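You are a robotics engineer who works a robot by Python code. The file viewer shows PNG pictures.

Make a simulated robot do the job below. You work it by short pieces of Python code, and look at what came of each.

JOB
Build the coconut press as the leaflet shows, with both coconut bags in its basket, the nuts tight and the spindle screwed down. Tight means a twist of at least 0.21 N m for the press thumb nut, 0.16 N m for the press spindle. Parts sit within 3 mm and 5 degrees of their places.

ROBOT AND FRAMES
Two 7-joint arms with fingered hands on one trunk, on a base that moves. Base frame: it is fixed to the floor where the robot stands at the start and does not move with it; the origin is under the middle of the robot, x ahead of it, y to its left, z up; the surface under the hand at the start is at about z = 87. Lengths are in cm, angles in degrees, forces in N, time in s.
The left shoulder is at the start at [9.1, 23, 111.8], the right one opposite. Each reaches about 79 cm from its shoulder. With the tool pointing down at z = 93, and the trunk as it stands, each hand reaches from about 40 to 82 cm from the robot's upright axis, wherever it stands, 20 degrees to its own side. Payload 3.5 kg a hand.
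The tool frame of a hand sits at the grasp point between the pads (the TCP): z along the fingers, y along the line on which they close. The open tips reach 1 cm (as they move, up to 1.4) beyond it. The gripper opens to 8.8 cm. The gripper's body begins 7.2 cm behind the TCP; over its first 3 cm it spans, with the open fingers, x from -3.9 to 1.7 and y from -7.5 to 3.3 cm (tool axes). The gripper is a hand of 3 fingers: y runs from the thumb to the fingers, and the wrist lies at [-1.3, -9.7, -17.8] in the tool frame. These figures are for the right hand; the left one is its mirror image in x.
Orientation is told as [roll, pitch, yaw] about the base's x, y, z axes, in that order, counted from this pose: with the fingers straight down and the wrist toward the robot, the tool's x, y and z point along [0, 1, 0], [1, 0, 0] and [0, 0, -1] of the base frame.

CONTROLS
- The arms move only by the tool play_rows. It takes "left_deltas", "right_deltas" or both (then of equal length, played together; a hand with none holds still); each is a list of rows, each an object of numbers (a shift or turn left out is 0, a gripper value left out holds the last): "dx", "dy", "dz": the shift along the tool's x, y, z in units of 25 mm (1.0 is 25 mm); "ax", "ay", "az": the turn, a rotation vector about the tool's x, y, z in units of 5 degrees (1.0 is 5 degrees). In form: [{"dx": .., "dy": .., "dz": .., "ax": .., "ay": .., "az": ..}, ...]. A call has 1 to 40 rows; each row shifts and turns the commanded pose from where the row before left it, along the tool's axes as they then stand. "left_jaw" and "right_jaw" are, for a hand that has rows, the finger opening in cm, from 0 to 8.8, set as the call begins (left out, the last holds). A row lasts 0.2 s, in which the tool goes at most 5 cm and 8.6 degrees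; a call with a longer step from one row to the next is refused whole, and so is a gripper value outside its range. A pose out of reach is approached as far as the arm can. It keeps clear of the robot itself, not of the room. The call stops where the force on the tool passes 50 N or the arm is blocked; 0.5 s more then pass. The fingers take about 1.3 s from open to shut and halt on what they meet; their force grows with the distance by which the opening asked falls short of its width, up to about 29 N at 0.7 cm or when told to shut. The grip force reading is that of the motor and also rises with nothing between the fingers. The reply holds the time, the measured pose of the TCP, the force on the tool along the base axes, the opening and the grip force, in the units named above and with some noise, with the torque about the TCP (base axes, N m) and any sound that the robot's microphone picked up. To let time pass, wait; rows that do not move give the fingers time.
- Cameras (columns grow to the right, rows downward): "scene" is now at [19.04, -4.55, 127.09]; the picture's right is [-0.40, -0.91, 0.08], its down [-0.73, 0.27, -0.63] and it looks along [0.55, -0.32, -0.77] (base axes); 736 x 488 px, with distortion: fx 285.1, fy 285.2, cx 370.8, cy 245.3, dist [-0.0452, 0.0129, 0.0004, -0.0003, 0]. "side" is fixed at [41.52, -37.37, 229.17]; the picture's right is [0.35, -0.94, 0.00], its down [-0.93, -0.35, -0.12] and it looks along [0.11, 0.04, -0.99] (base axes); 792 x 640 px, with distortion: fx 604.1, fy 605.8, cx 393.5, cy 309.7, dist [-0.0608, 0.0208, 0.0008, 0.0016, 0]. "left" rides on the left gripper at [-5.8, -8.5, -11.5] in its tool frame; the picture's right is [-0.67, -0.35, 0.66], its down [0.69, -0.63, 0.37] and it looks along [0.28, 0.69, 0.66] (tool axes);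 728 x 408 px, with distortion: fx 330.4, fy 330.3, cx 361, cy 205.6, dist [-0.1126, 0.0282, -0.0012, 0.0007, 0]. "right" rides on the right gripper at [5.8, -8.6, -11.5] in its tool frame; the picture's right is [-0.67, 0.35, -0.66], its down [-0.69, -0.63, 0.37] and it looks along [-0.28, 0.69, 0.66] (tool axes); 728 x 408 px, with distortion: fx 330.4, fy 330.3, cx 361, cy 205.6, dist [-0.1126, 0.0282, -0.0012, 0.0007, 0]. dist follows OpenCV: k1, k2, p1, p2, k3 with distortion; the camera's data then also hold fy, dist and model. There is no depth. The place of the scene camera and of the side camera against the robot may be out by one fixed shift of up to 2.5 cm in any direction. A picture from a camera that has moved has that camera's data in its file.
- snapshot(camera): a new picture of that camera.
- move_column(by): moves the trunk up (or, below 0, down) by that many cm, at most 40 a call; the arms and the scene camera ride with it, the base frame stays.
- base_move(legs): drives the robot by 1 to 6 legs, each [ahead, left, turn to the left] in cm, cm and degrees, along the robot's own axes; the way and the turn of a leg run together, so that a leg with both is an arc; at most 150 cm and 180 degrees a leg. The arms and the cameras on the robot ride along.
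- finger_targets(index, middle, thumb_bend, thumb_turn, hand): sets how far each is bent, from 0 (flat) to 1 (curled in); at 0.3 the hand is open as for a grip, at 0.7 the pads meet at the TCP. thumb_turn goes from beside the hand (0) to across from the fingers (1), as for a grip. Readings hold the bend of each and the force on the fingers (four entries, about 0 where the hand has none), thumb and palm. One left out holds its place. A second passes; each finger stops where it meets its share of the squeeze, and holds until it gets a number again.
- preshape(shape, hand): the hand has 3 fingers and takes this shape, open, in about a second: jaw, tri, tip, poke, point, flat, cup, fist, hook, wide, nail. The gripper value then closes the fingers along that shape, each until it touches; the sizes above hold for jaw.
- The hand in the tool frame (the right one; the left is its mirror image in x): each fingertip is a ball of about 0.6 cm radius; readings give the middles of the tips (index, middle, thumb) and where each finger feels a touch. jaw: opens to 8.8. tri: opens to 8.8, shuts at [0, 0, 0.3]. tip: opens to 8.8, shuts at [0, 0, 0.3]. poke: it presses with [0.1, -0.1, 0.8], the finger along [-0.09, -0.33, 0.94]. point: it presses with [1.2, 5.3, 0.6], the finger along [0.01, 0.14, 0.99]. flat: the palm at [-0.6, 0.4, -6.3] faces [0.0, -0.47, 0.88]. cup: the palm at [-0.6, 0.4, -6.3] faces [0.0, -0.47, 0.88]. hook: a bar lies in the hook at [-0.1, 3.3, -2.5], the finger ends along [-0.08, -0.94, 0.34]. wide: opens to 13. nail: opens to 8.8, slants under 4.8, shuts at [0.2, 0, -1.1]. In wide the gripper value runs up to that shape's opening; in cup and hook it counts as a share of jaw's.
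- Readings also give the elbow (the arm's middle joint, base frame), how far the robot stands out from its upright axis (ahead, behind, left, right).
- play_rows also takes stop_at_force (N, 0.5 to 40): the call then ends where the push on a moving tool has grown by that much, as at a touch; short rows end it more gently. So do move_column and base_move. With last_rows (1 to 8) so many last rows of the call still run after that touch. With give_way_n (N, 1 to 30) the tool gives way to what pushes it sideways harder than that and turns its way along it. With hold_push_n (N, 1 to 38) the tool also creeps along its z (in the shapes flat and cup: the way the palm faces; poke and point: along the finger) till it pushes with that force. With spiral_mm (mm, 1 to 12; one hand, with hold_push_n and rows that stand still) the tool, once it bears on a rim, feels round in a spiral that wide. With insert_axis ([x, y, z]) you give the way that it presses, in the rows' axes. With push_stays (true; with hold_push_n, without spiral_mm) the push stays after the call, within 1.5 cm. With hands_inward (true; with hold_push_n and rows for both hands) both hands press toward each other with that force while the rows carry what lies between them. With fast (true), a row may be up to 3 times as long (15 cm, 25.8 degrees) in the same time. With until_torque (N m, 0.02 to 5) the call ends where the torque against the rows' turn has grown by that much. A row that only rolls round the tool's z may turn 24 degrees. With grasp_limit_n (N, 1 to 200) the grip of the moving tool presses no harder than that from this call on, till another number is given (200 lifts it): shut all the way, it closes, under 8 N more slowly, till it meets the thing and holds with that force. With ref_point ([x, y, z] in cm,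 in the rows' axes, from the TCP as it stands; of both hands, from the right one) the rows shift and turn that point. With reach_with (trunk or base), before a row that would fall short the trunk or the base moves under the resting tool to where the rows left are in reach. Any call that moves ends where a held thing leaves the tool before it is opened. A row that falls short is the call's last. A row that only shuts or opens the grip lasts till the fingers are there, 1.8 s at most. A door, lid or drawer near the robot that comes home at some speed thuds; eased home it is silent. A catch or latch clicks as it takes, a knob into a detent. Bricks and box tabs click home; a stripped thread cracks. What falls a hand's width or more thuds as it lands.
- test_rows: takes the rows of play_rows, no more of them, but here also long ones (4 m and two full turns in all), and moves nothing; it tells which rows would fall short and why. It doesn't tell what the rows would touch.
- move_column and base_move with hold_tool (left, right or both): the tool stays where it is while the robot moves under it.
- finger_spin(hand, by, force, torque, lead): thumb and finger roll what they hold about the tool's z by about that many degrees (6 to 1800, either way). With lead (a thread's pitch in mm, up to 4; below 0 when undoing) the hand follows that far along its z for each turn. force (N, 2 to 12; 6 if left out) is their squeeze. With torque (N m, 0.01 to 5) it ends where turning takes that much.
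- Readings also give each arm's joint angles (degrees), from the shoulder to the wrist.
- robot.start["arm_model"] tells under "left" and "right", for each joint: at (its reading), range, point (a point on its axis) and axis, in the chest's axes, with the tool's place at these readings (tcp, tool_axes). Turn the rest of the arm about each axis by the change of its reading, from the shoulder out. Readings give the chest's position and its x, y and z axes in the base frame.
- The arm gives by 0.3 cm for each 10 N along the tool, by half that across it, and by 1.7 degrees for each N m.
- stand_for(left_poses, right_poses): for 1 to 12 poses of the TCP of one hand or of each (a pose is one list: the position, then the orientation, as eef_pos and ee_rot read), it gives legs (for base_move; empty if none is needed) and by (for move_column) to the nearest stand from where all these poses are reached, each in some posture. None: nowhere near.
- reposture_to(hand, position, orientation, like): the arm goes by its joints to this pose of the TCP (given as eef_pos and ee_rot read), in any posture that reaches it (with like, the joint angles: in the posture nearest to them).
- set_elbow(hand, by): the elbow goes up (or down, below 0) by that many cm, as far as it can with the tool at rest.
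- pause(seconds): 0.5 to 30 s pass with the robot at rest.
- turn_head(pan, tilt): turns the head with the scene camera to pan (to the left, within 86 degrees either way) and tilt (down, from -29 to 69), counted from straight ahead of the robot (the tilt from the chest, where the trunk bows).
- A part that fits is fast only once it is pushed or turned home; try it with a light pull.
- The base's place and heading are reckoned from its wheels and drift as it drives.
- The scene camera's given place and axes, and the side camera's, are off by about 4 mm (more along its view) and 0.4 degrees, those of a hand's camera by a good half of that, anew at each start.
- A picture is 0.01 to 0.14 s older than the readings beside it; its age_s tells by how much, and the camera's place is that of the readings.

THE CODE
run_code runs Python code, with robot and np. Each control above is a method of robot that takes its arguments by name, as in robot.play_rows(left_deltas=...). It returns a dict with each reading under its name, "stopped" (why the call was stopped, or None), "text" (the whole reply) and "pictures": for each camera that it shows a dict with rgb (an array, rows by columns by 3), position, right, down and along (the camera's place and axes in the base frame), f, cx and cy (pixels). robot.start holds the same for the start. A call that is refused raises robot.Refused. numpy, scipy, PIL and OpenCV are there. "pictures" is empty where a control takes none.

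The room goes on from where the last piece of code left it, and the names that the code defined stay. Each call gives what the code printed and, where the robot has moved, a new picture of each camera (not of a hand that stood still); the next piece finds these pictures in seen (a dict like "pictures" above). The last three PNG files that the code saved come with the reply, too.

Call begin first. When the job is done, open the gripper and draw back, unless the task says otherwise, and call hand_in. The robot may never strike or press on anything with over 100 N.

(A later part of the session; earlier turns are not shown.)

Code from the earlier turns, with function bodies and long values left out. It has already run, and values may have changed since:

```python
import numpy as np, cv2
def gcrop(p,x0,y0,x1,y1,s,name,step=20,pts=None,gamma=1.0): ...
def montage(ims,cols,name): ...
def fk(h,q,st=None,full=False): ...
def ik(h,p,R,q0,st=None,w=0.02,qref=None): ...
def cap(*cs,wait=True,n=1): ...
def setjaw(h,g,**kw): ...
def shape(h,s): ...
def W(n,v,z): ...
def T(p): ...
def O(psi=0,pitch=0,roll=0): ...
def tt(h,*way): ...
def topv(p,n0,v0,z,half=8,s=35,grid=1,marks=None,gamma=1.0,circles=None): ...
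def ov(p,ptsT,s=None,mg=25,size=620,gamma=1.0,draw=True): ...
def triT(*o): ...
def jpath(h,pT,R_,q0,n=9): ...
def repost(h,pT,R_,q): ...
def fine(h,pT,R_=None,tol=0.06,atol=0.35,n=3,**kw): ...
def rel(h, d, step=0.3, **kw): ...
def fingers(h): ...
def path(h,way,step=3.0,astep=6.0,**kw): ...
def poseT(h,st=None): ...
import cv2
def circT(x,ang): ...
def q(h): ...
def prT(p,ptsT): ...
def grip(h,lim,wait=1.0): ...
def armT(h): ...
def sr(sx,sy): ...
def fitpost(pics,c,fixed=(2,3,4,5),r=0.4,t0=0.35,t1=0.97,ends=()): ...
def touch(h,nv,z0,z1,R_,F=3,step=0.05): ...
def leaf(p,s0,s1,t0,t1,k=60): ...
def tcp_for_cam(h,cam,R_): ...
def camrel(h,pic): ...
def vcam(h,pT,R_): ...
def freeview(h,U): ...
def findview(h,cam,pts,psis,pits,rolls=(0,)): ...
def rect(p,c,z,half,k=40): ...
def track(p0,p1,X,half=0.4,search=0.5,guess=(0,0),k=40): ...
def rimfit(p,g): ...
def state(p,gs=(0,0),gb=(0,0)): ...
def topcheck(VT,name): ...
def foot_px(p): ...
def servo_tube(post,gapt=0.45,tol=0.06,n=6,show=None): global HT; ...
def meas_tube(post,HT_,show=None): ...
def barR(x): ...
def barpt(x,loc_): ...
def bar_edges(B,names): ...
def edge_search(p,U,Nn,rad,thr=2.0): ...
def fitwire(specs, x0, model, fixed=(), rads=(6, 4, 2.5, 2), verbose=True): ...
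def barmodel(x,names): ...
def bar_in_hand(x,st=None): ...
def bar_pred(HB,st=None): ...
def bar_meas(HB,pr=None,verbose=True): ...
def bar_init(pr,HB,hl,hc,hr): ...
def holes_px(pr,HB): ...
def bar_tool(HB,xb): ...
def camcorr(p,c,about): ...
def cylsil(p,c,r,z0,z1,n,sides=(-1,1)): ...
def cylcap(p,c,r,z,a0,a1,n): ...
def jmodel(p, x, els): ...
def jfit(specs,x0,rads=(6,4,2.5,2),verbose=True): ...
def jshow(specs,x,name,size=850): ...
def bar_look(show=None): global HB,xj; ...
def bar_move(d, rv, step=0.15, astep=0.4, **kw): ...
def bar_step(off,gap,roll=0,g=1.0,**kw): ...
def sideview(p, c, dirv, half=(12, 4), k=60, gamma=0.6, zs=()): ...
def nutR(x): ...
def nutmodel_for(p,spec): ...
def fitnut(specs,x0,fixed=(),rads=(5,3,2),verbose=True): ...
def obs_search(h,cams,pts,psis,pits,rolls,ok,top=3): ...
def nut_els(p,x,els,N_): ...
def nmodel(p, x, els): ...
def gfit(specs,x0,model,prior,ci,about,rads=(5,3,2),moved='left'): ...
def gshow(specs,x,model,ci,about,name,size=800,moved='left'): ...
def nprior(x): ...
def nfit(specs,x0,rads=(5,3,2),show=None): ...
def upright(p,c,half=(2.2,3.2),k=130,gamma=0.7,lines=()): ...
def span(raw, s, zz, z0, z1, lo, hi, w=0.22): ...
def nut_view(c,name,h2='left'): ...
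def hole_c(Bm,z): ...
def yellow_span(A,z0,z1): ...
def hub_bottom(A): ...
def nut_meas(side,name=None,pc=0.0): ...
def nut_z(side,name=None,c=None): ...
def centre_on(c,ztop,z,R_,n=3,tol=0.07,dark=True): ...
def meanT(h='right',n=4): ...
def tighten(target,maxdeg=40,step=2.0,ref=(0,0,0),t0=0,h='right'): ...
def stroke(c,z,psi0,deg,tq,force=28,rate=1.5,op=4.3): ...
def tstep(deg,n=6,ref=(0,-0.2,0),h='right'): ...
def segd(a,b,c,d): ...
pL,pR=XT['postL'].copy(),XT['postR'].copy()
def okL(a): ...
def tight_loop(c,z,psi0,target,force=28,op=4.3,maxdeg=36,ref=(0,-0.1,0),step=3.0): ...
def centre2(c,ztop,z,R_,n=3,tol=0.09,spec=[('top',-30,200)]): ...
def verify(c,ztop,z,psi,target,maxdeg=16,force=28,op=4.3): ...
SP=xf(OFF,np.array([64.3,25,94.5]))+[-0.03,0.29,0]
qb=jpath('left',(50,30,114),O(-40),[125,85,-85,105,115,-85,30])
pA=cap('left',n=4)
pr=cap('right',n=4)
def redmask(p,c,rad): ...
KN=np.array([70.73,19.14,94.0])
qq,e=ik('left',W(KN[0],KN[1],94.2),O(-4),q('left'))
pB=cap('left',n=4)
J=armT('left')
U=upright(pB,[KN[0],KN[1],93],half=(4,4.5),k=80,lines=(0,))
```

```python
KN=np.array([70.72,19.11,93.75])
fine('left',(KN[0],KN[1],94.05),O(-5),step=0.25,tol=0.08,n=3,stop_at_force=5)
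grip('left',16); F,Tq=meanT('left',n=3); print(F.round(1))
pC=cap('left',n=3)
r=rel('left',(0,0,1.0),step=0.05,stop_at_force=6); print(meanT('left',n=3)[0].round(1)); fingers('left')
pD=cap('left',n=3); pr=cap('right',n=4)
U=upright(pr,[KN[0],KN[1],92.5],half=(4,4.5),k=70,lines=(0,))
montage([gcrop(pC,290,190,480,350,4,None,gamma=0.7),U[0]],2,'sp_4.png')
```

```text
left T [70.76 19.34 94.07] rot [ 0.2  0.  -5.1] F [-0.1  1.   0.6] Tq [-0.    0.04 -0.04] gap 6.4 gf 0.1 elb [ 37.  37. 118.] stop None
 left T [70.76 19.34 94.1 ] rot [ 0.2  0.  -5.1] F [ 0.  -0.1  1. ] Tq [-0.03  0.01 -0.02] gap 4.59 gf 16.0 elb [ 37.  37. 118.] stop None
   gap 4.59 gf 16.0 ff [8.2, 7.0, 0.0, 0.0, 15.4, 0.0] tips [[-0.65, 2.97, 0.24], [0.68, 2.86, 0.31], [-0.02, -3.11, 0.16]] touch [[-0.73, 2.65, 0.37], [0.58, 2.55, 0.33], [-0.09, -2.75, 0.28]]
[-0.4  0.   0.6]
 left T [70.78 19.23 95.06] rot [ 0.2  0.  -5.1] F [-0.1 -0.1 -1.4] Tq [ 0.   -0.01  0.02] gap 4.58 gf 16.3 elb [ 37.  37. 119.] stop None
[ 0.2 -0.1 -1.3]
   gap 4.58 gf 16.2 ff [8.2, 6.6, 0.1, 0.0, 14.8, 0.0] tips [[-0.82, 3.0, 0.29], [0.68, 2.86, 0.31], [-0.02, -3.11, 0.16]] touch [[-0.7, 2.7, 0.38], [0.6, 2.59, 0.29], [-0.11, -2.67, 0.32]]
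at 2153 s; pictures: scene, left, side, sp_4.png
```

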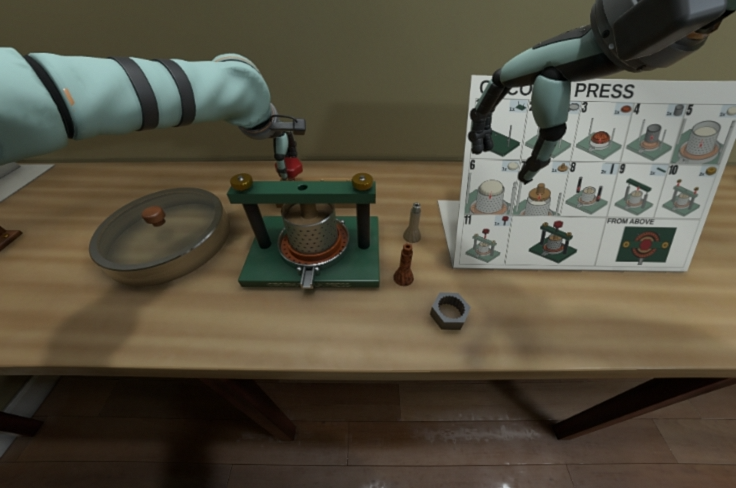

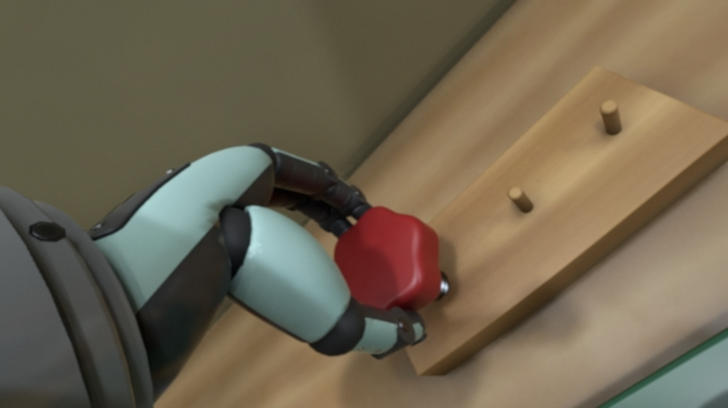

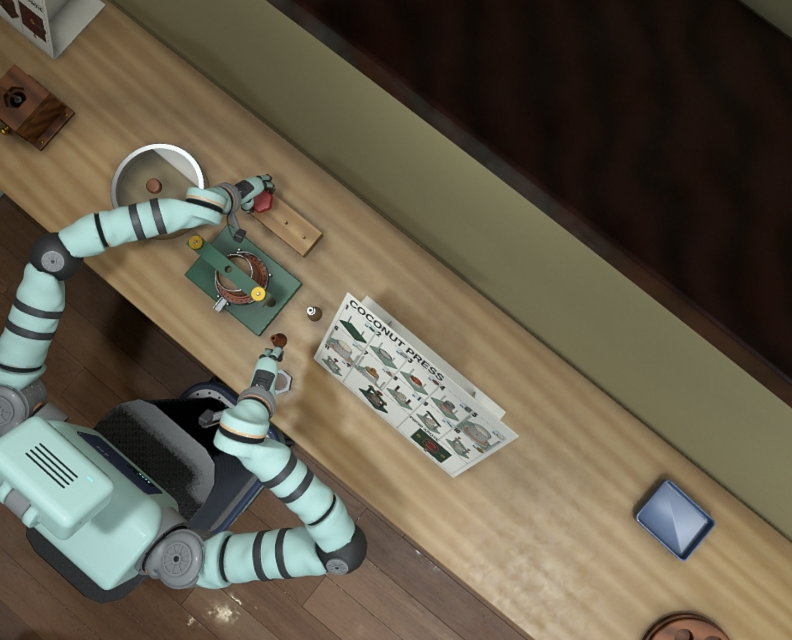

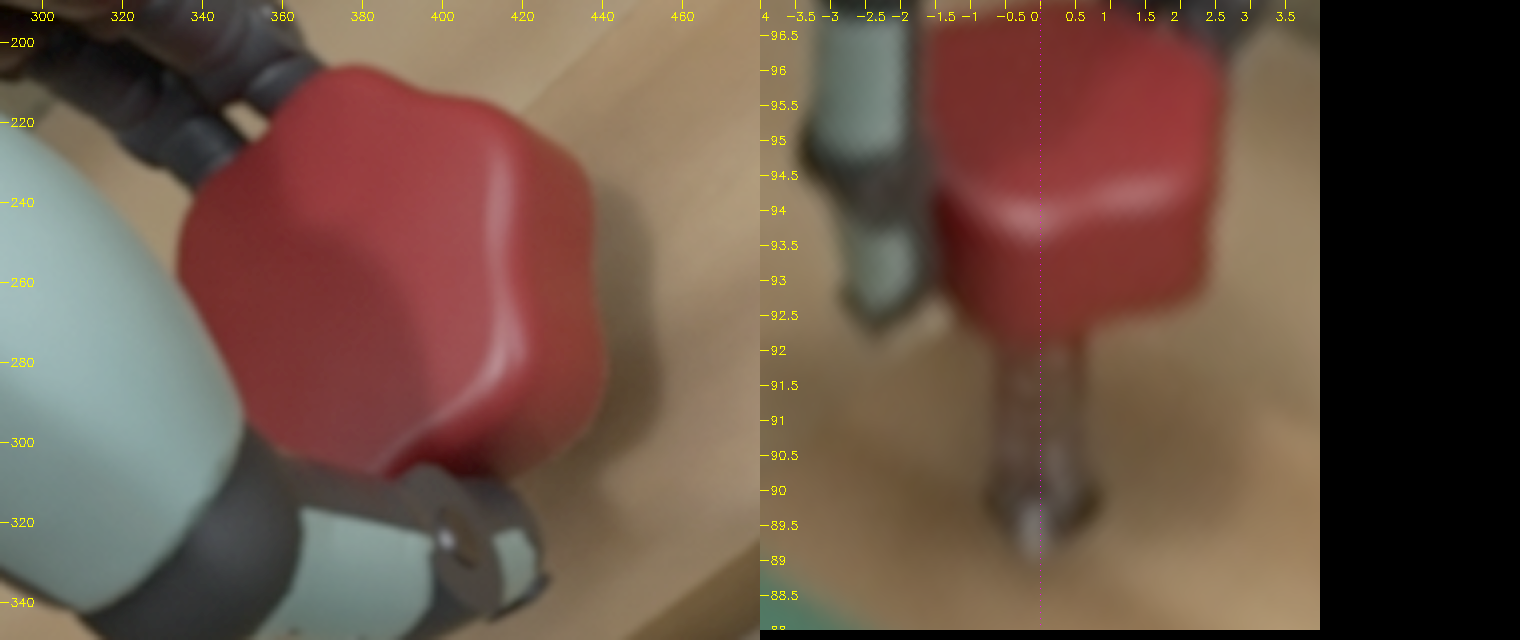

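```python
r=rel('left',(0,0,3.2),step=0.12,stop_at_force=6)
if not r['stopped']:
    path('left',[((KN[0]-1,KN[1],106),O(-5)),((66,19,113),O(-15))],step=1.0,astep=3); fingers('left')
pR[:2]=(52.95,5.1); pL[:2]=pR[:2]+17.72*np.array([np.sin(np.radians(5.4)),np.cos(np.radians(5.4))]); PM=(pL+pR)/2; print(PM)
pts=np.array([[PM[0]+a,PM[1]+b,z] for a in(-2.5,2.5) for b in (-2.5,2.5) for z in (98.5,109)])
def okR(a): return np.linalg.norm(a[:2]-PM[:2])>12 and a[2]>101 and (a[0]<PM[0]-6 or a[2]>107)
obs_search('right',[(36,-4,103.5),(34,0,103.5),(38,-6,103.5),(34,-6,103.5)],pts,range(-30,81,10),range(-80,-19,10),(-40,-20,0,20,40),okR)
print(q('right'))
```

```text
left T [70.75 19.19 98.37] rot [ 0.1  0.  -5.1] F [ 1.5  0.1 -1.6] Tq [0.01 0.   0.  ] gap 4.52 gf 15.7 elb [ 37.  37. 120.] stop None
 left T [ 65.95  18.98 112.8 ] rot [ -0.2   0.2 -14.8] F [-0.2 -0.5 -1.8] Tq [ 0.   -0.01  0.01] gap 4.52 gf 15.8 elb [ 33.  39. 125.] stop None
   gap 4.52 gf 15.8 ff [8.0, 7.2, 0.0, 0.0, 15.2, 0.0] tips [[-0.71, 2.92, 0.41], [0.68, 2.88, 0.42], [-0.02, -3.11, 0.16]] touch [[-0.7, 2.76, 0.32], [0.57, 2.65, 0.43], [-0.1, -2.69, 0.26]]
[ 53.78  13.92 103.24]
(36, -4, 103.5) 40 70 -60 -40 [ 50.1   0.1 108.4] [ 49.  44. -24. 129.  25. -37.  34.] elb [ 22. -33.  92.] wr [ 34. -13. 107.]
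(36, -4, 103.5) 38 30 -70 20 [ 49.7   2.2 107.2] [ 42.  33. -18. 121.  54. -24.  17.] elb [ 20. -29.  87.] wr [ 37. -13. 104.]
(36, -4, 103.5) 33 80 -60 -40 [ 49.2   2.5 108.4] [ 50.  43. -24. 125.  42. -28.  16.] elb [ 22. -33.  92.] wr [ 36. -13. 107.]
(34, 0, 103.5) 31 60 -60 -40 [ 48.6   1.6 108.4] [ 70.  58. -53. 136.   2. -64.  85.] elb [ 25. -36. 103.] wr [ 31.  -8. 107.]
(34, 0, 103.5) 25 0 -70 40 [ 48.7   2.9 107.3] [ 36.  19. -18. 128.  22. -34.  40.] elb [ 18. -23.  83.] wr [ 33. -10. 103.]
(34, 0, 103.5) 23 50 -70 -20 [ 48.4   2.6 108.6] [ 48.  39. -30. 132.   3. -43.  62.] elb [ 22. -31.  90.] wr [ 32.  -9. 105.]
(38, -6, 103.5) 59 80 -60 -40 [ 51.2   0.5 108.4] [ 51.  47. -24. 121.  49. -22.  10.] elb [ 22. -34.  94.] wr [ 38. -15. 107.]
(38, -6, 103.5) 55 50 -70 0 [ 51.3   0.8 107.6] [ 49.  45. -25. 116.  60. -13.   9.] elb [ 21. -34.  92.] wr [ 39. -15. 105.]
(38, -6, 103.5) 52 70 -70 -20 [ 50.7   1.3 108.6] [ 53.  50. -30. 117.  55.  -6.  10.] elb [ 22. -36.  95.] wr [ 39. -15. 105.]
(34, -6, 103.5) 53 70 -60 -40 [ 48.1  -1.9 108.4] [ 44.  45. -19. 133.  31. -38.  30.] elb [ 19. -35.  91.] wr [ 32. -15. 107.]
(34, -6, 103.5) 45 30 -70 20 [ 47.7   0.2 107.2] [ 38.  34. -14. 125.  59. -26.  14.] elb [ 18. -31.  87.] wr [ 35. -15. 104.]
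(34, -6, 103.5) 45 60 -70 -20 [ 47.7  -1.  108.6] [ 39.  37. -14. 129.  46. -29.  17.] elb [ 18. -32.  88.] wr [ 34. -15. 105.]
[  99.   70.  -42.  119.  124. -110.   84.]
at 2162 s; pictures: scene, left, side
```

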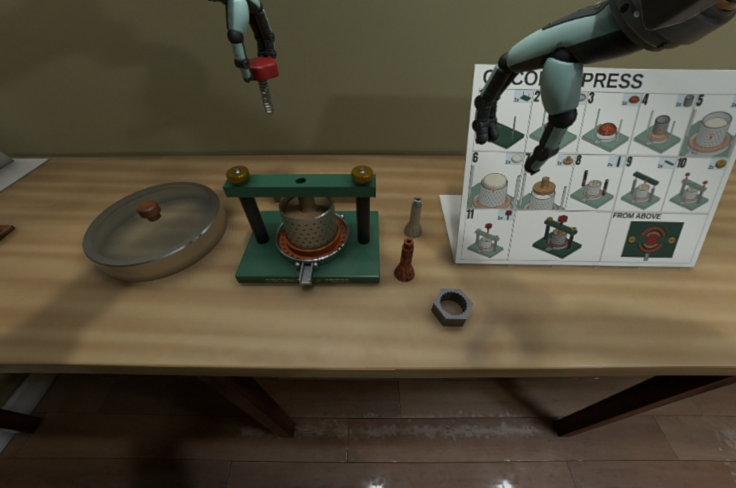

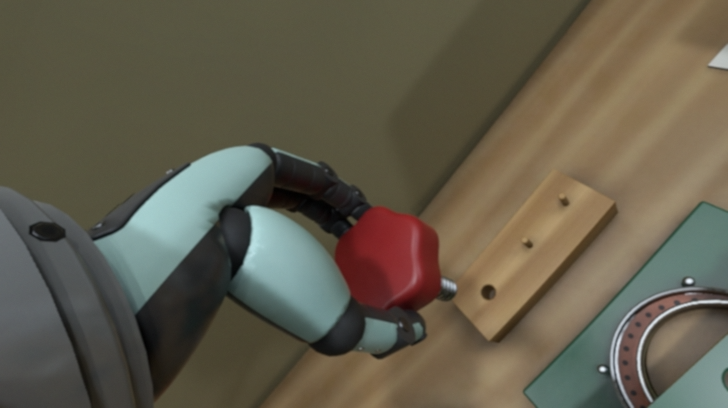

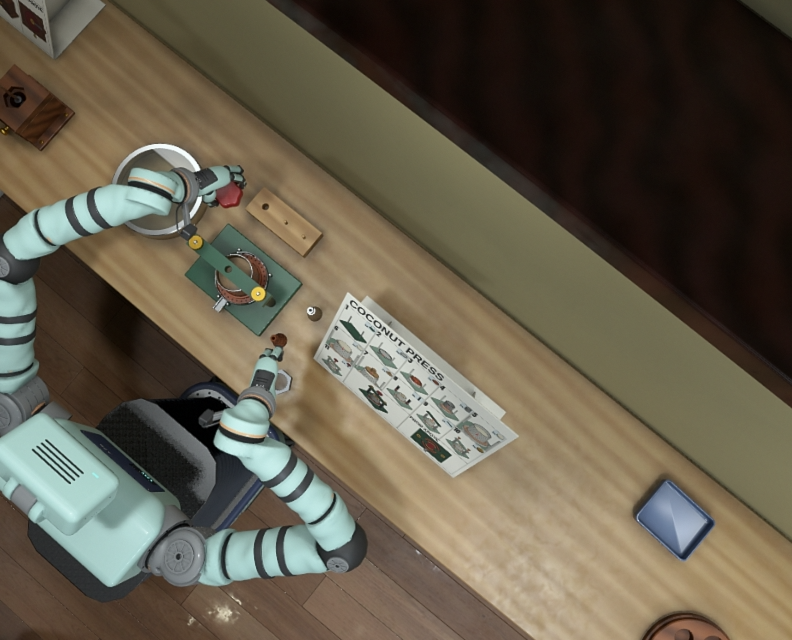

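```python
setjaw('right',0.6)
RvR=O(42,-68,0); aR=tcp_for_cam('right',(36.5,-5.5,104.3),RvR); print(aR,prT(vcam('right',aR,RvR),pts).round(0).tolist())
qb=jpath('right',aR+[-2,-4,5],RvR,[92,100,-90,130,90,42,-16])
print(ik('right',W(*aR),RvR,qb))
```

```text
[ 50.7   -0.52 107.97] [[69.0, 290.0], [207.0, 157.0], [34.0, 244.0], [164.0, 131.0], [130.0, 314.0], [238.0, 201.0], [95.0, 274.0], [198.0, 174.0]]
[  99.5   69.5  -41.6  119.   124.4 -110.4   84.8] [105.11  85.95 -93.2  129.35 115.33  40.34 -37.68] 0.0
0.0 [ 41.59  -8.   112.29] [-0. -0. 20.] elb [ 24. -37. 117.]
0.12 [ 40.41  -4.7  110.15] [ 6. -0. 31.] elb [ 23. -37. 118.]
0.25 [ 39.69  -1.79 108.93] [11. -5. 41.] elb [ 23. -38. 118.]
0.38 [ 39.61   0.57 108.56] [ 15. -13.  48.] elb [ 22. -38. 118.]
0.5 [ 40.27   2.15 108.91] [ 16. -24.  52.] elb [ 21. -39. 118.]
0.62 [ 41.7    2.68 109.81] [ 15. -36.  53.] elb [ 20. -39. 118.]
0.75 [ 43.78   1.88 110.99] [ 11. -48.  52.] elb [ 19. -40. 118.]
0.88 [ 46.25  -0.48 112.16] [  6. -59.  48.] elb [ 18. -40. 118.]
1.0 [ 48.7   -4.52 112.97] [ -0. -68.  42.] elb [ 17. -41. 118.]
(array([100.14,  73.98, -94.55, 124.84, 113.21,  49.15, -46.53]), 0.0003437364078494418)
at 2165 s; pictures: scene, right, side
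```

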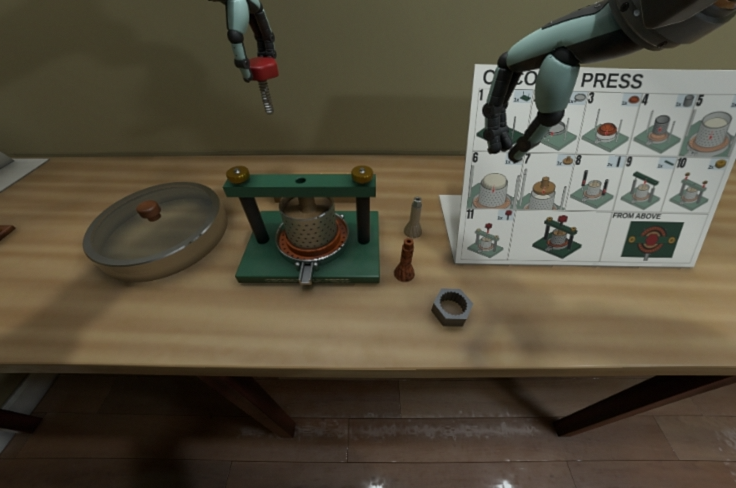

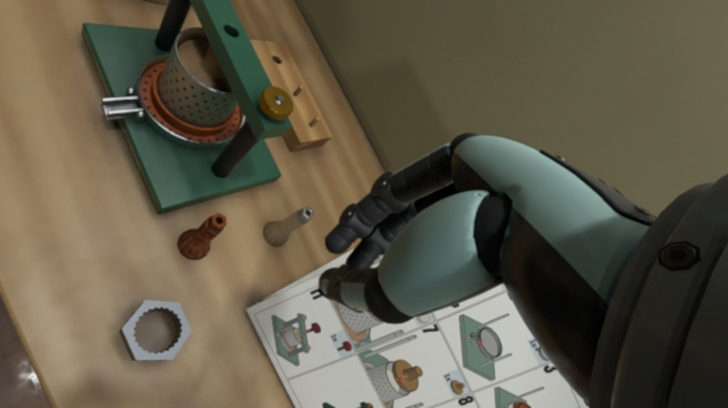

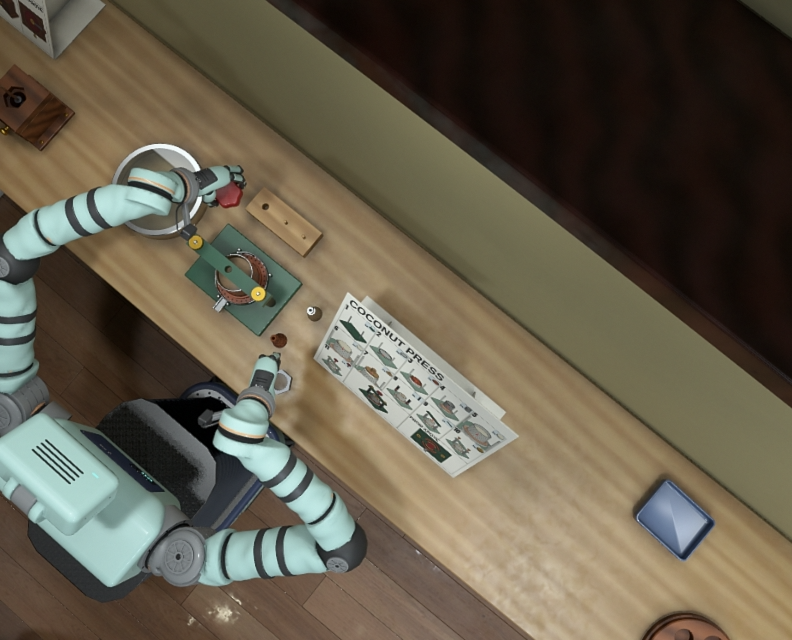

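```python
repost('right',aR+[-2,-4,5],RvR,qb)
path('right',[(aR+[-0.5,-0.5,0],RvR)],step=0.8,astep=3,stop_at_force=6)
path('left',[((58,17,113.5),O(-35)),((PM[0],PM[1],112.5),O(-45)),((PM[0],PM[1],111),O(-45))],step=1.0,astep=3)
pl,pr=cap('left','right',n=4)
A=upright(pr,[PM[0],PM[1],106],half=(3.5,7),k=70,lines=(0,)); Bm=upright(pl,[PM[0],PM[1],106],half=(3.5,7),k=70,lines=(0,)); print(A[4],Bm[4])
montage([A[0],Bm[0]],2,'sp_5.png')
```

```text
right T [ 48.65  -4.6  112.99] rot [ -0.1 -67.9  42.2] F [ 0.7 -0.3 -1. ] Tq [ 0.02 -0.    0.01] gap 0.71 gf 0.0 elb [ 17. -41. 117.] stop None
[99.9, 85.9, -87.4, 129.7, 117.2, 38.4, -39.7]
 right T [ 50.4   -0.88 107.91] rot [  0.1 -67.8  41.7] F [0.4 0.1 0. ] Tq [ 0.02 -0.    0.  ] gap 0.71 gf 0.0 elb [ 22. -39. 115.] stop None
 left T [ 54.07  13.92 111.01] rot [  0.   -0.2 -44.9] F [-0.1  0.1 -1.1] Tq [-0.02 -0.01  0.02] gap 4.52 gf 15.4 elb [ 31.  45. 126.] stop None
[ 0.75 -0.66] [-0.2  -0.98]
at 2175 s; pictures: scene, right, left, side, sp_5.png
```

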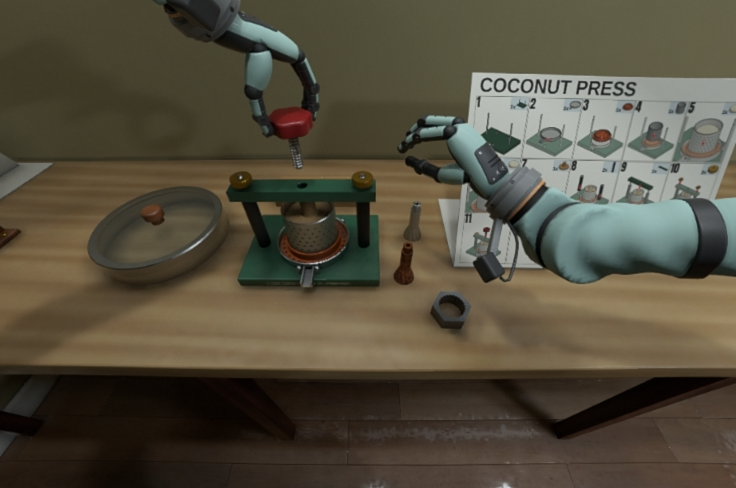

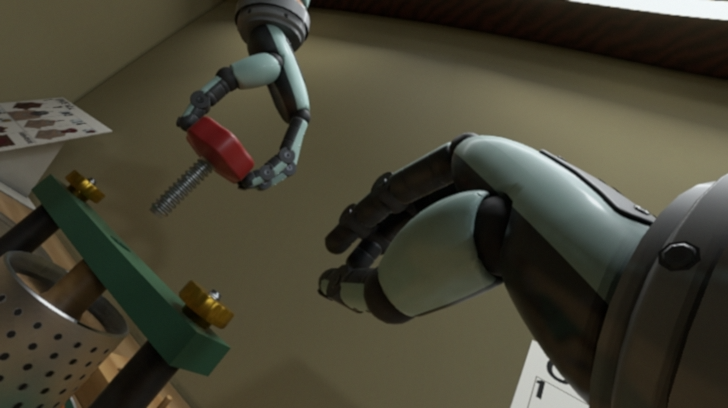

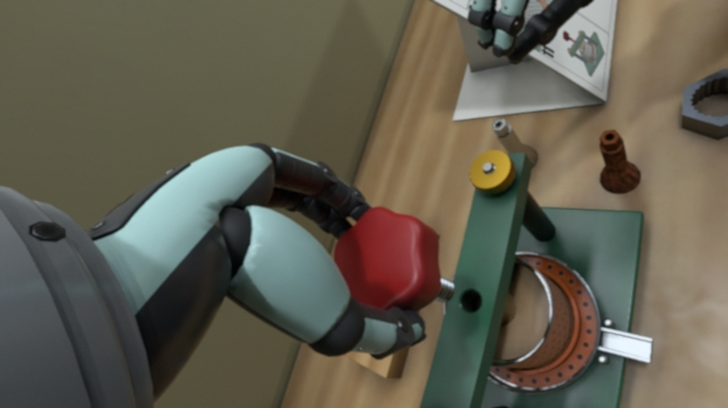

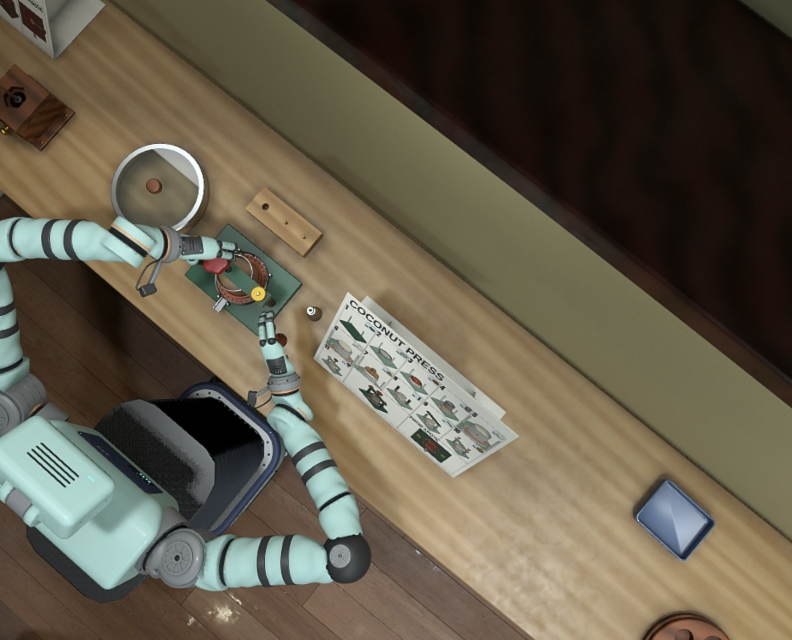

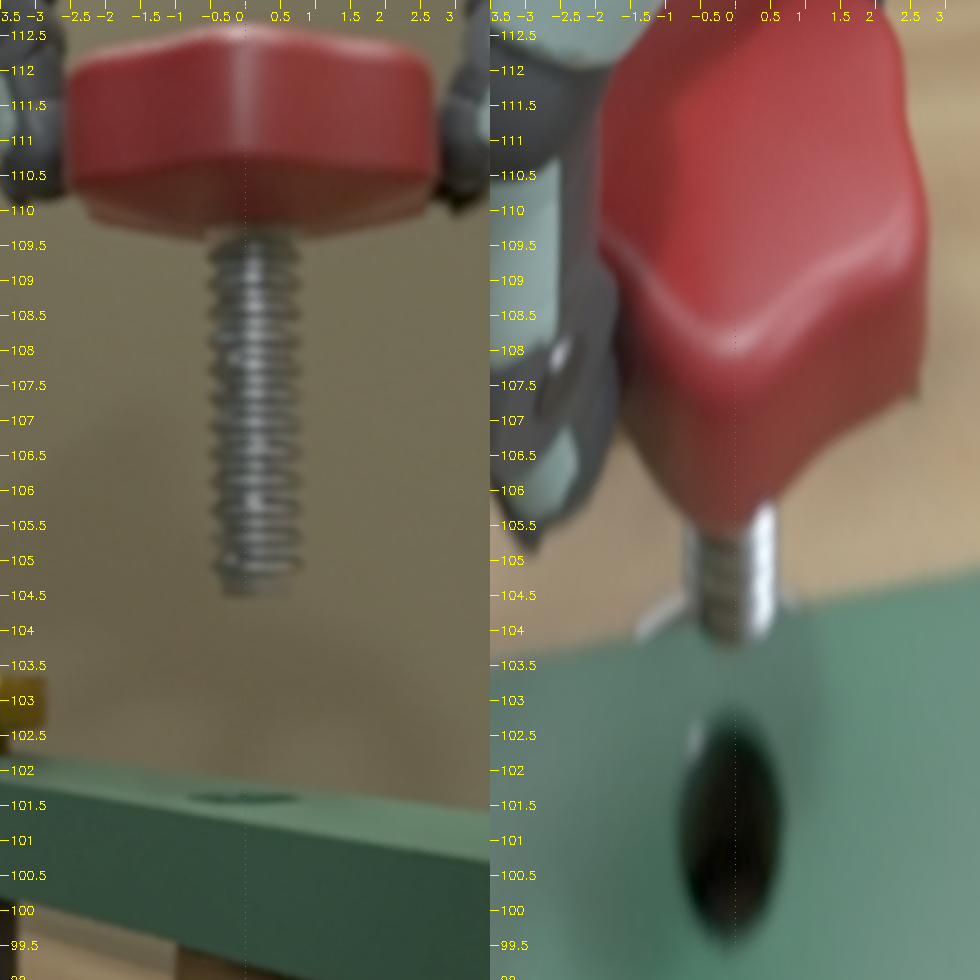

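```python
def sp_view(name,zc=103,half=(2.5,4),k=110):
    pl,pr=cap('left','right',n=4)
    A=upright(pr,[PM[0],PM[1],zc],half=half,k=k,lines=(0,)); Bm=upright(pl,[PM[0],PM[1],zc],half=half,k=k,lines=(0,))
    montage([A[0],Bm[0]],2,name); return A,Bm
rel('left',(-0.19,0.05,-2.4),step=0.2)
A,Bm=sp_view('sp_6.png',102.3,(2.5,3.3),130)
```

```text
left T [ 53.66  13.99 108.76] rot [  0.   -0.2 -44.9] F [-0.7  0.5 -0.9] Tq [ 0.   -0.01 -0.03] gap 4.52 gf 15.6 elb [ 32.  46. 125.] stop None
at 2178 s; pictures: scene, left, side, sp_6.png
```

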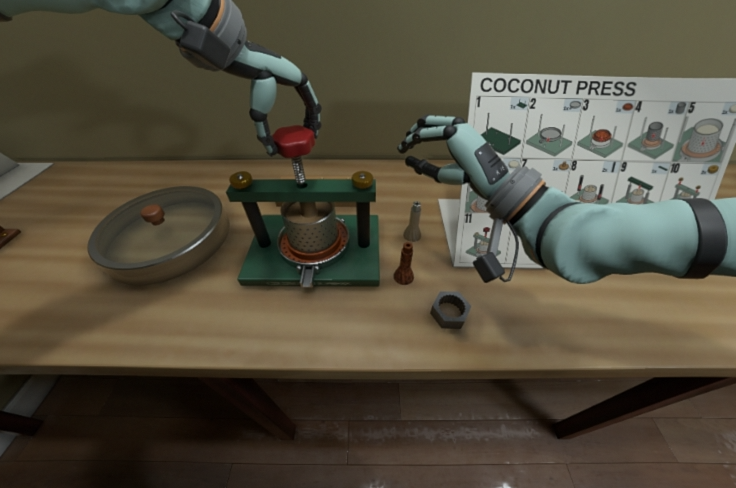

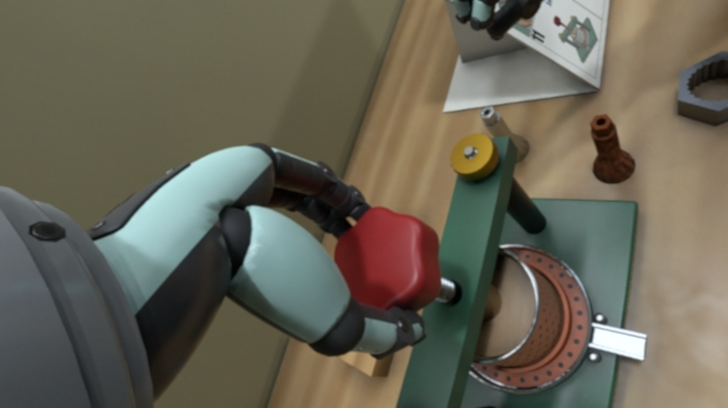

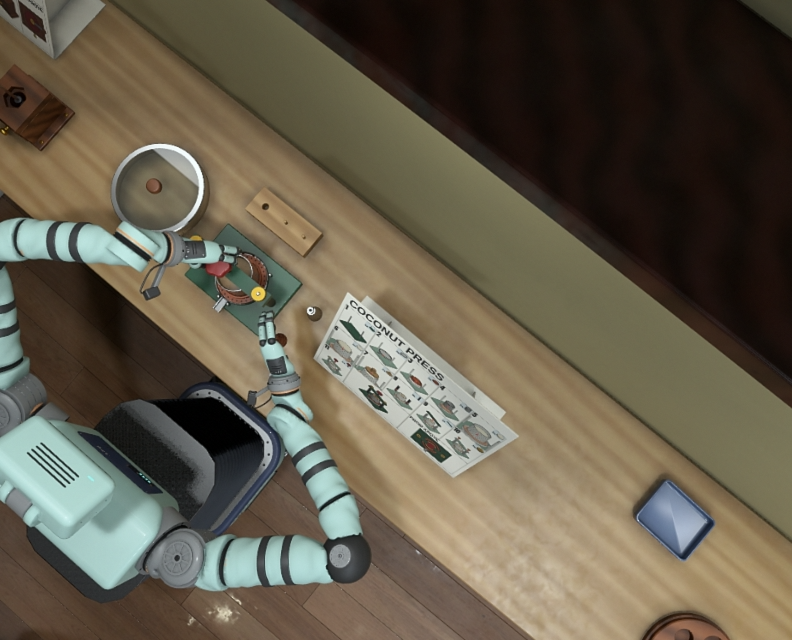

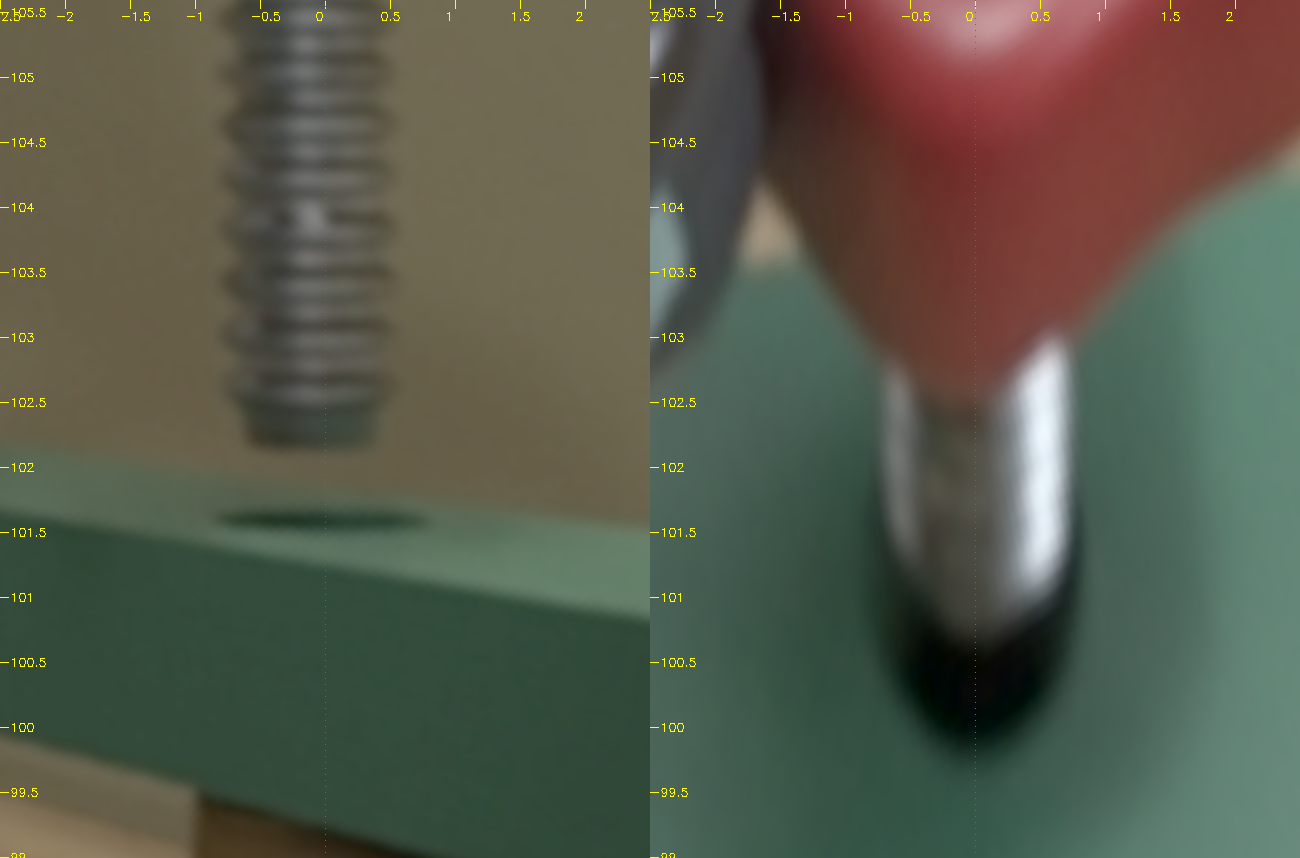

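```python
rel('left',(0.07,-0.02,-0.3),step=0.06)
r=rel('left',(0,0,-1.4),step=0.04,stop_at_force=3.5); print(meanT('left',n=3)[0].round(1))
A,Bm=sp_view('sp_7.png',103.5,(3.5,6),75); fingers('left')
```

```text
left T [ 53.82  14.03 108.51] rot [  0.   -0.2 -44.9] F [ 0.4 -0.6 -1.9] Tq [ 0.   -0.01 -0.01] gap 4.52 gf 16.3 elb [ 32.  46. 125.] stop None
  >> stopped in row 13 (left hand): the force on the tool changed by as much as was asked; the commanded pose now lies on the row's line, as far along as the tool got
 left T [ 53.83  13.97 107.83] rot [  0.   -0.1 -44.9] F [ 2.2  0.5 -1.5] Tq [0.03 0.03 0.01] gap 4.52 gf 16.4 elb [ 32.  46. 125.] stop stopped in row 13 (left hand): the force on the tool changed by as much as was asked; the commanded pose now lies on the row's line, as far along as the tool got
[ 2.4  0.2 -1. ]
   gap 4.52 gf 15.7 ff [9.2, 7.5, 0.0, 0.1, 14.7, 0.0] tips [[-0.72, 3.09, 0.24], [0.77, 2.94, 0.28], [0.06, -2.96, 0.18]] touch [[-0.6, 2.71, 0.39], [0.65, 2.74, 0.35], [0.07, -2.58, 0.26]]
at 2185 s; pictures: scene, left, side, sp_7.png
```

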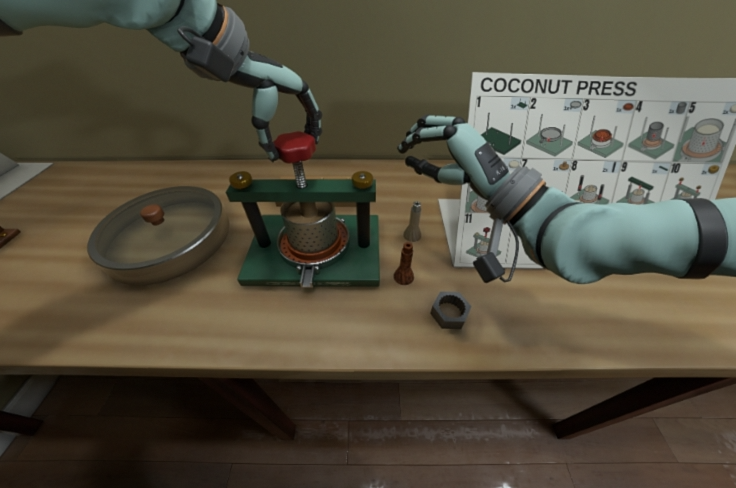

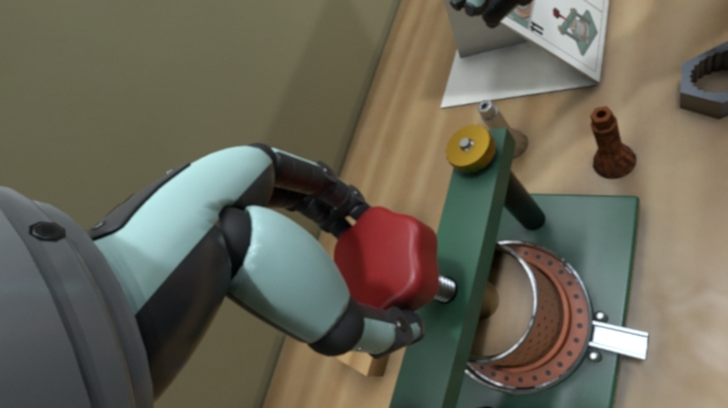

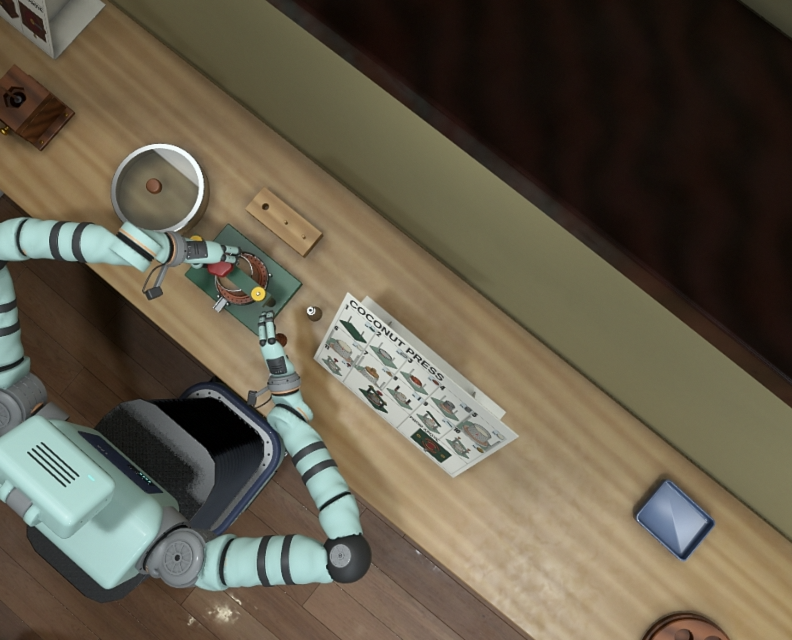

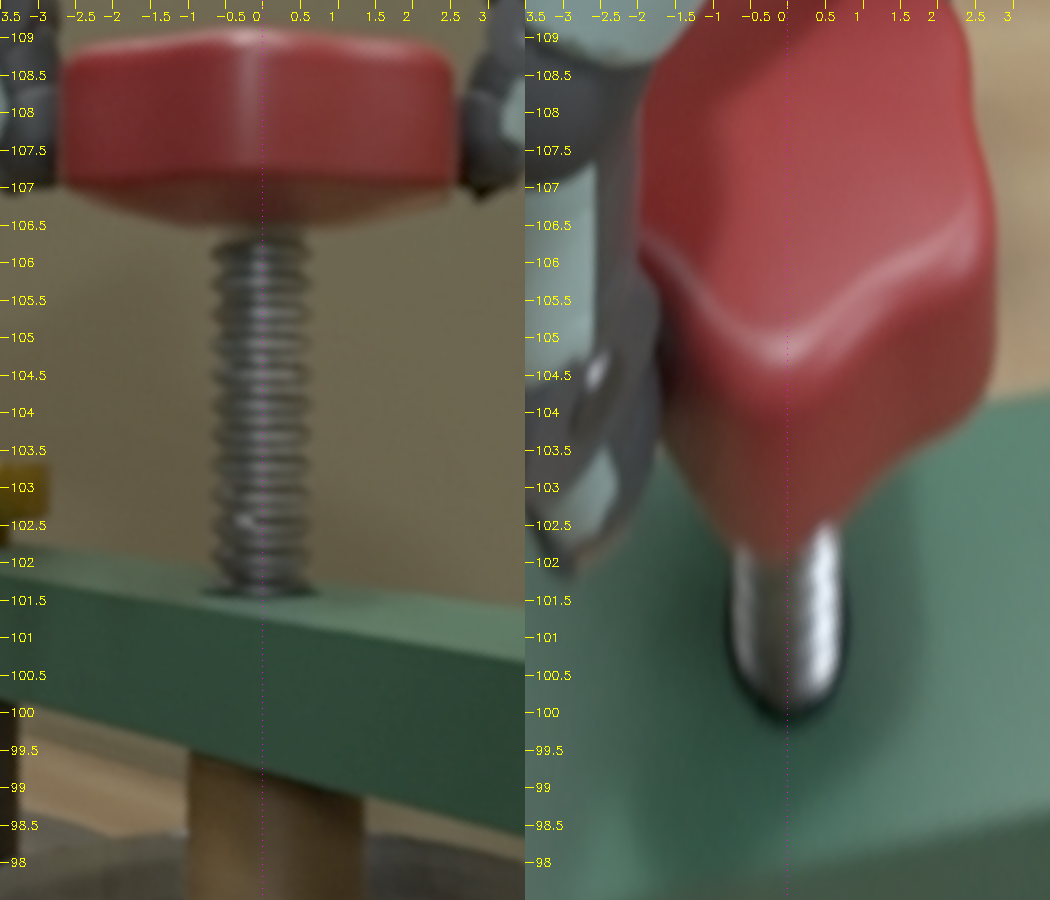

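```python
rel('left',(0.07,0,0),step=0.07); print(meanT('left',n=2)[0].round(1))
r=rel('left',(0,0,-1.3),step=0.04,stop_at_force=4); print(meanT('left',n=3)[0].round(1))
A,Bm=sp_view('sp_8.png',103.5,(3.5,6),75); fingers('left')
```

```text
left T [ 53.82  13.97 107.83] rot [  0.   -0.1 -44.9] F [ 2.7 -0.4 -0.2] Tq [-0.    0.01  0.01] gap 4.52 gf 16.0 elb [ 32.  46. 125.] stop None
[ 1.7  0.4 -0.6]
  >> stopped in row 9 (left hand): the force on the tool changed by as much as was asked; the commanded pose now lies on the row's line, as far along as the tool got
 left T [ 53.88  13.96 107.82] rot [  0.1  -0.1 -45. ] F [-0.5  0.5  0.6] Tq [ 0.02  0.06 -0.03] gap 4.49 gf 15.9 elb [ 32.  46. 124.] stop stopped in row 9 (left hand): the force on the tool changed by as much as was asked; the commanded pose now lies on the row's line, as far along as the tool got
[0.3 0.4 0.1]
   gap 4.49 gf 16.5 ff [8.4, 6.6, 0.0, 0.1, 15.6, 0.0] tips [[-0.68, 3.01, 0.25], [0.83, 2.91, 0.29], [0.06, -2.96, 0.18]] touch [[-0.67, 2.71, 0.33], [0.69, 2.59, 0.39], [-0.05, -2.61, 0.26]]
at 2190 s; pictures: scene, side, sp_8.png
```

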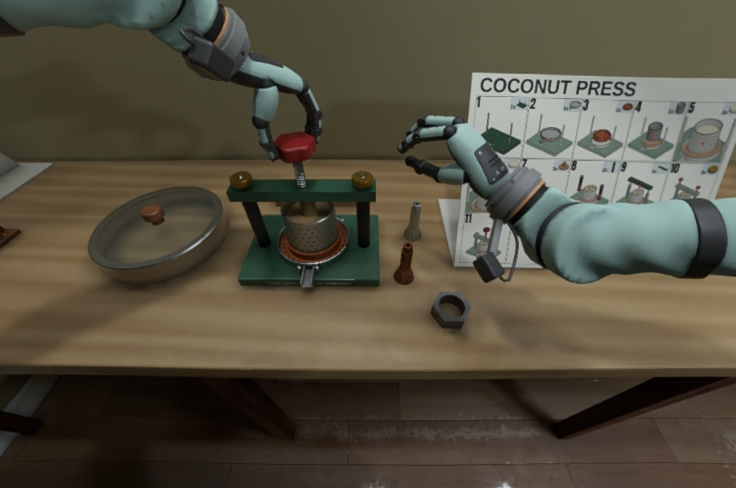

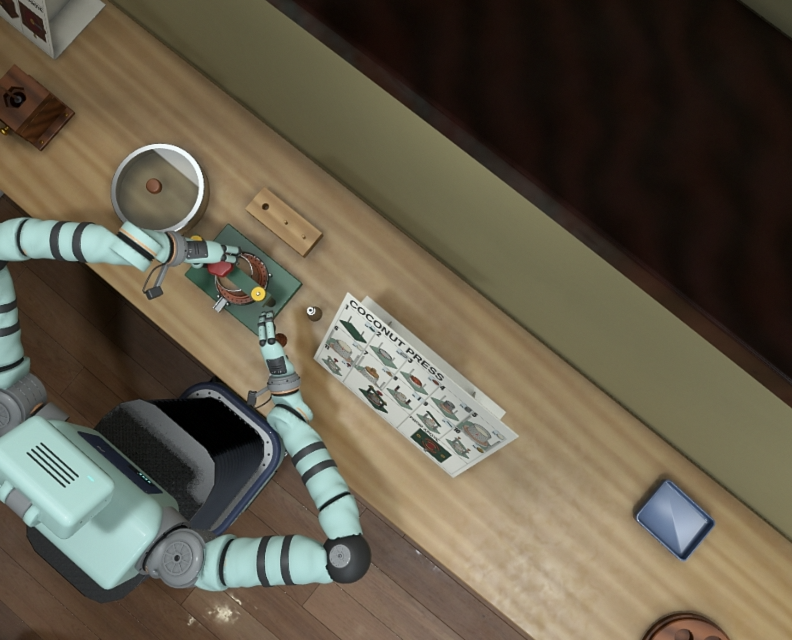

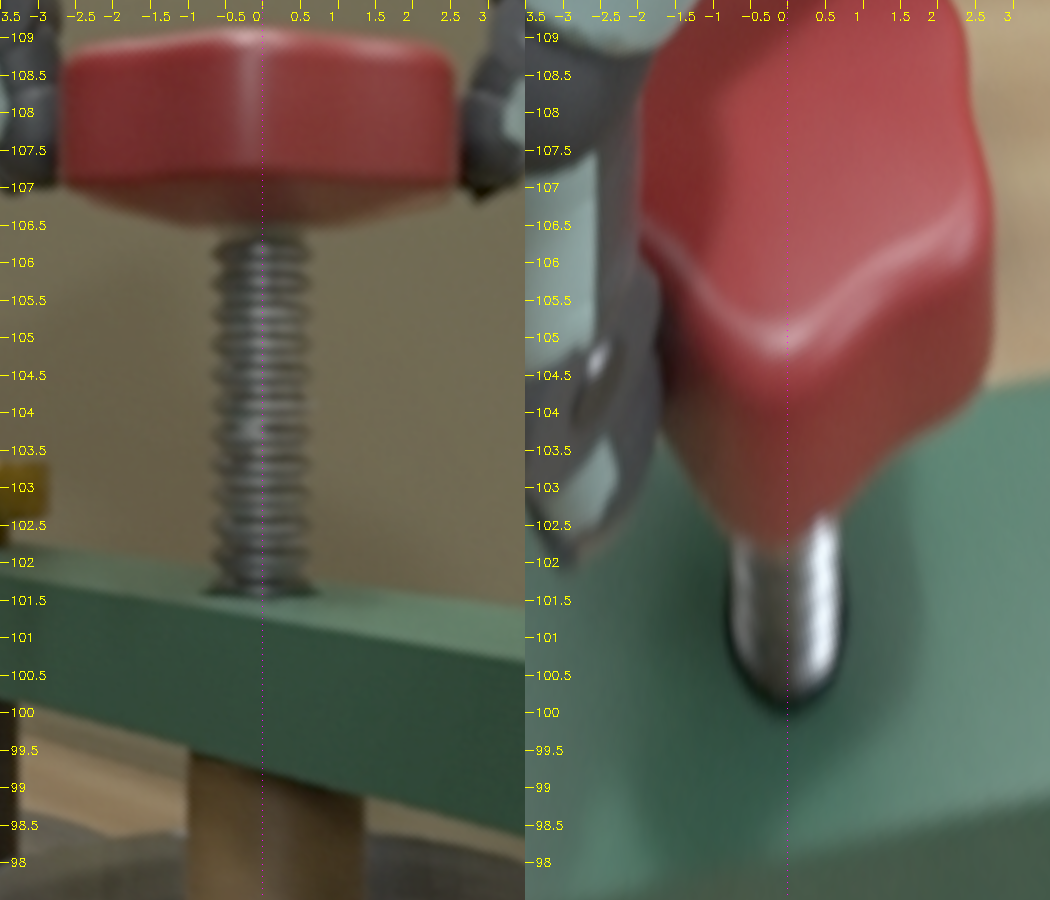

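```python
p=poseT('left')[0]; print(q('left'))
for ps in (-80,-95,-110,-125,10,25,40):
    qq,e=ik('left',W(*p),O(ps),q('left')); J=T(fk('left',qq,full=True)[2])
    print(ps,tt('left',(p,O(ps)))[:80],qq.round(0),J[3].round(0),T(vcam('left',p,O(ps))['position']).round(0))
print(poseT('right')[0],armT('right')[[3,5]].round(0))
```

```text
[122.  66. -89.  98. 121. -64.  38.]
-80 every row is in reach [110.  60. -73.  82. 145. -80.  -6.] [ 34.  44. 120.] [ 47.  21. 119.]
-95 every row is in reach [107.  55. -69.  74. 154. -93. -18.] [ 36.  43. 118.] [ 49.  23. 119.]
-110 every row is in reach [ 105.   49.  -63.   64.  162. -109.  -25.] [ 37.  40. 117.] [ 51.  24. 119.]
-125 every row is in reach [  96.   34.  -32.   54.  162. -147.   -9.] [ 39.  34. 112.] [ 54.  24. 119.]
10 every row is in reach [ 143.   52. -112.   99.  116.  -81.  110.] [ 30.  38. 131.] [ 46.   7. 119.]
25 every row is in reach [ 149.   44. -122.   94.  125.  -83.  122.] [ 29.  34. 134.] [ 49.   5. 119.]
40 every row is in reach [ 153.   35. -131.   88.  138.  -86.  131.] [ 28.  29. 135.] [ 51.   4. 119.]
[ 50.33  -0.85 107.92] [[ 22. -38. 115.]
 [ 36. -15. 106.]]
at 2190 s; pictures: scene, side
```

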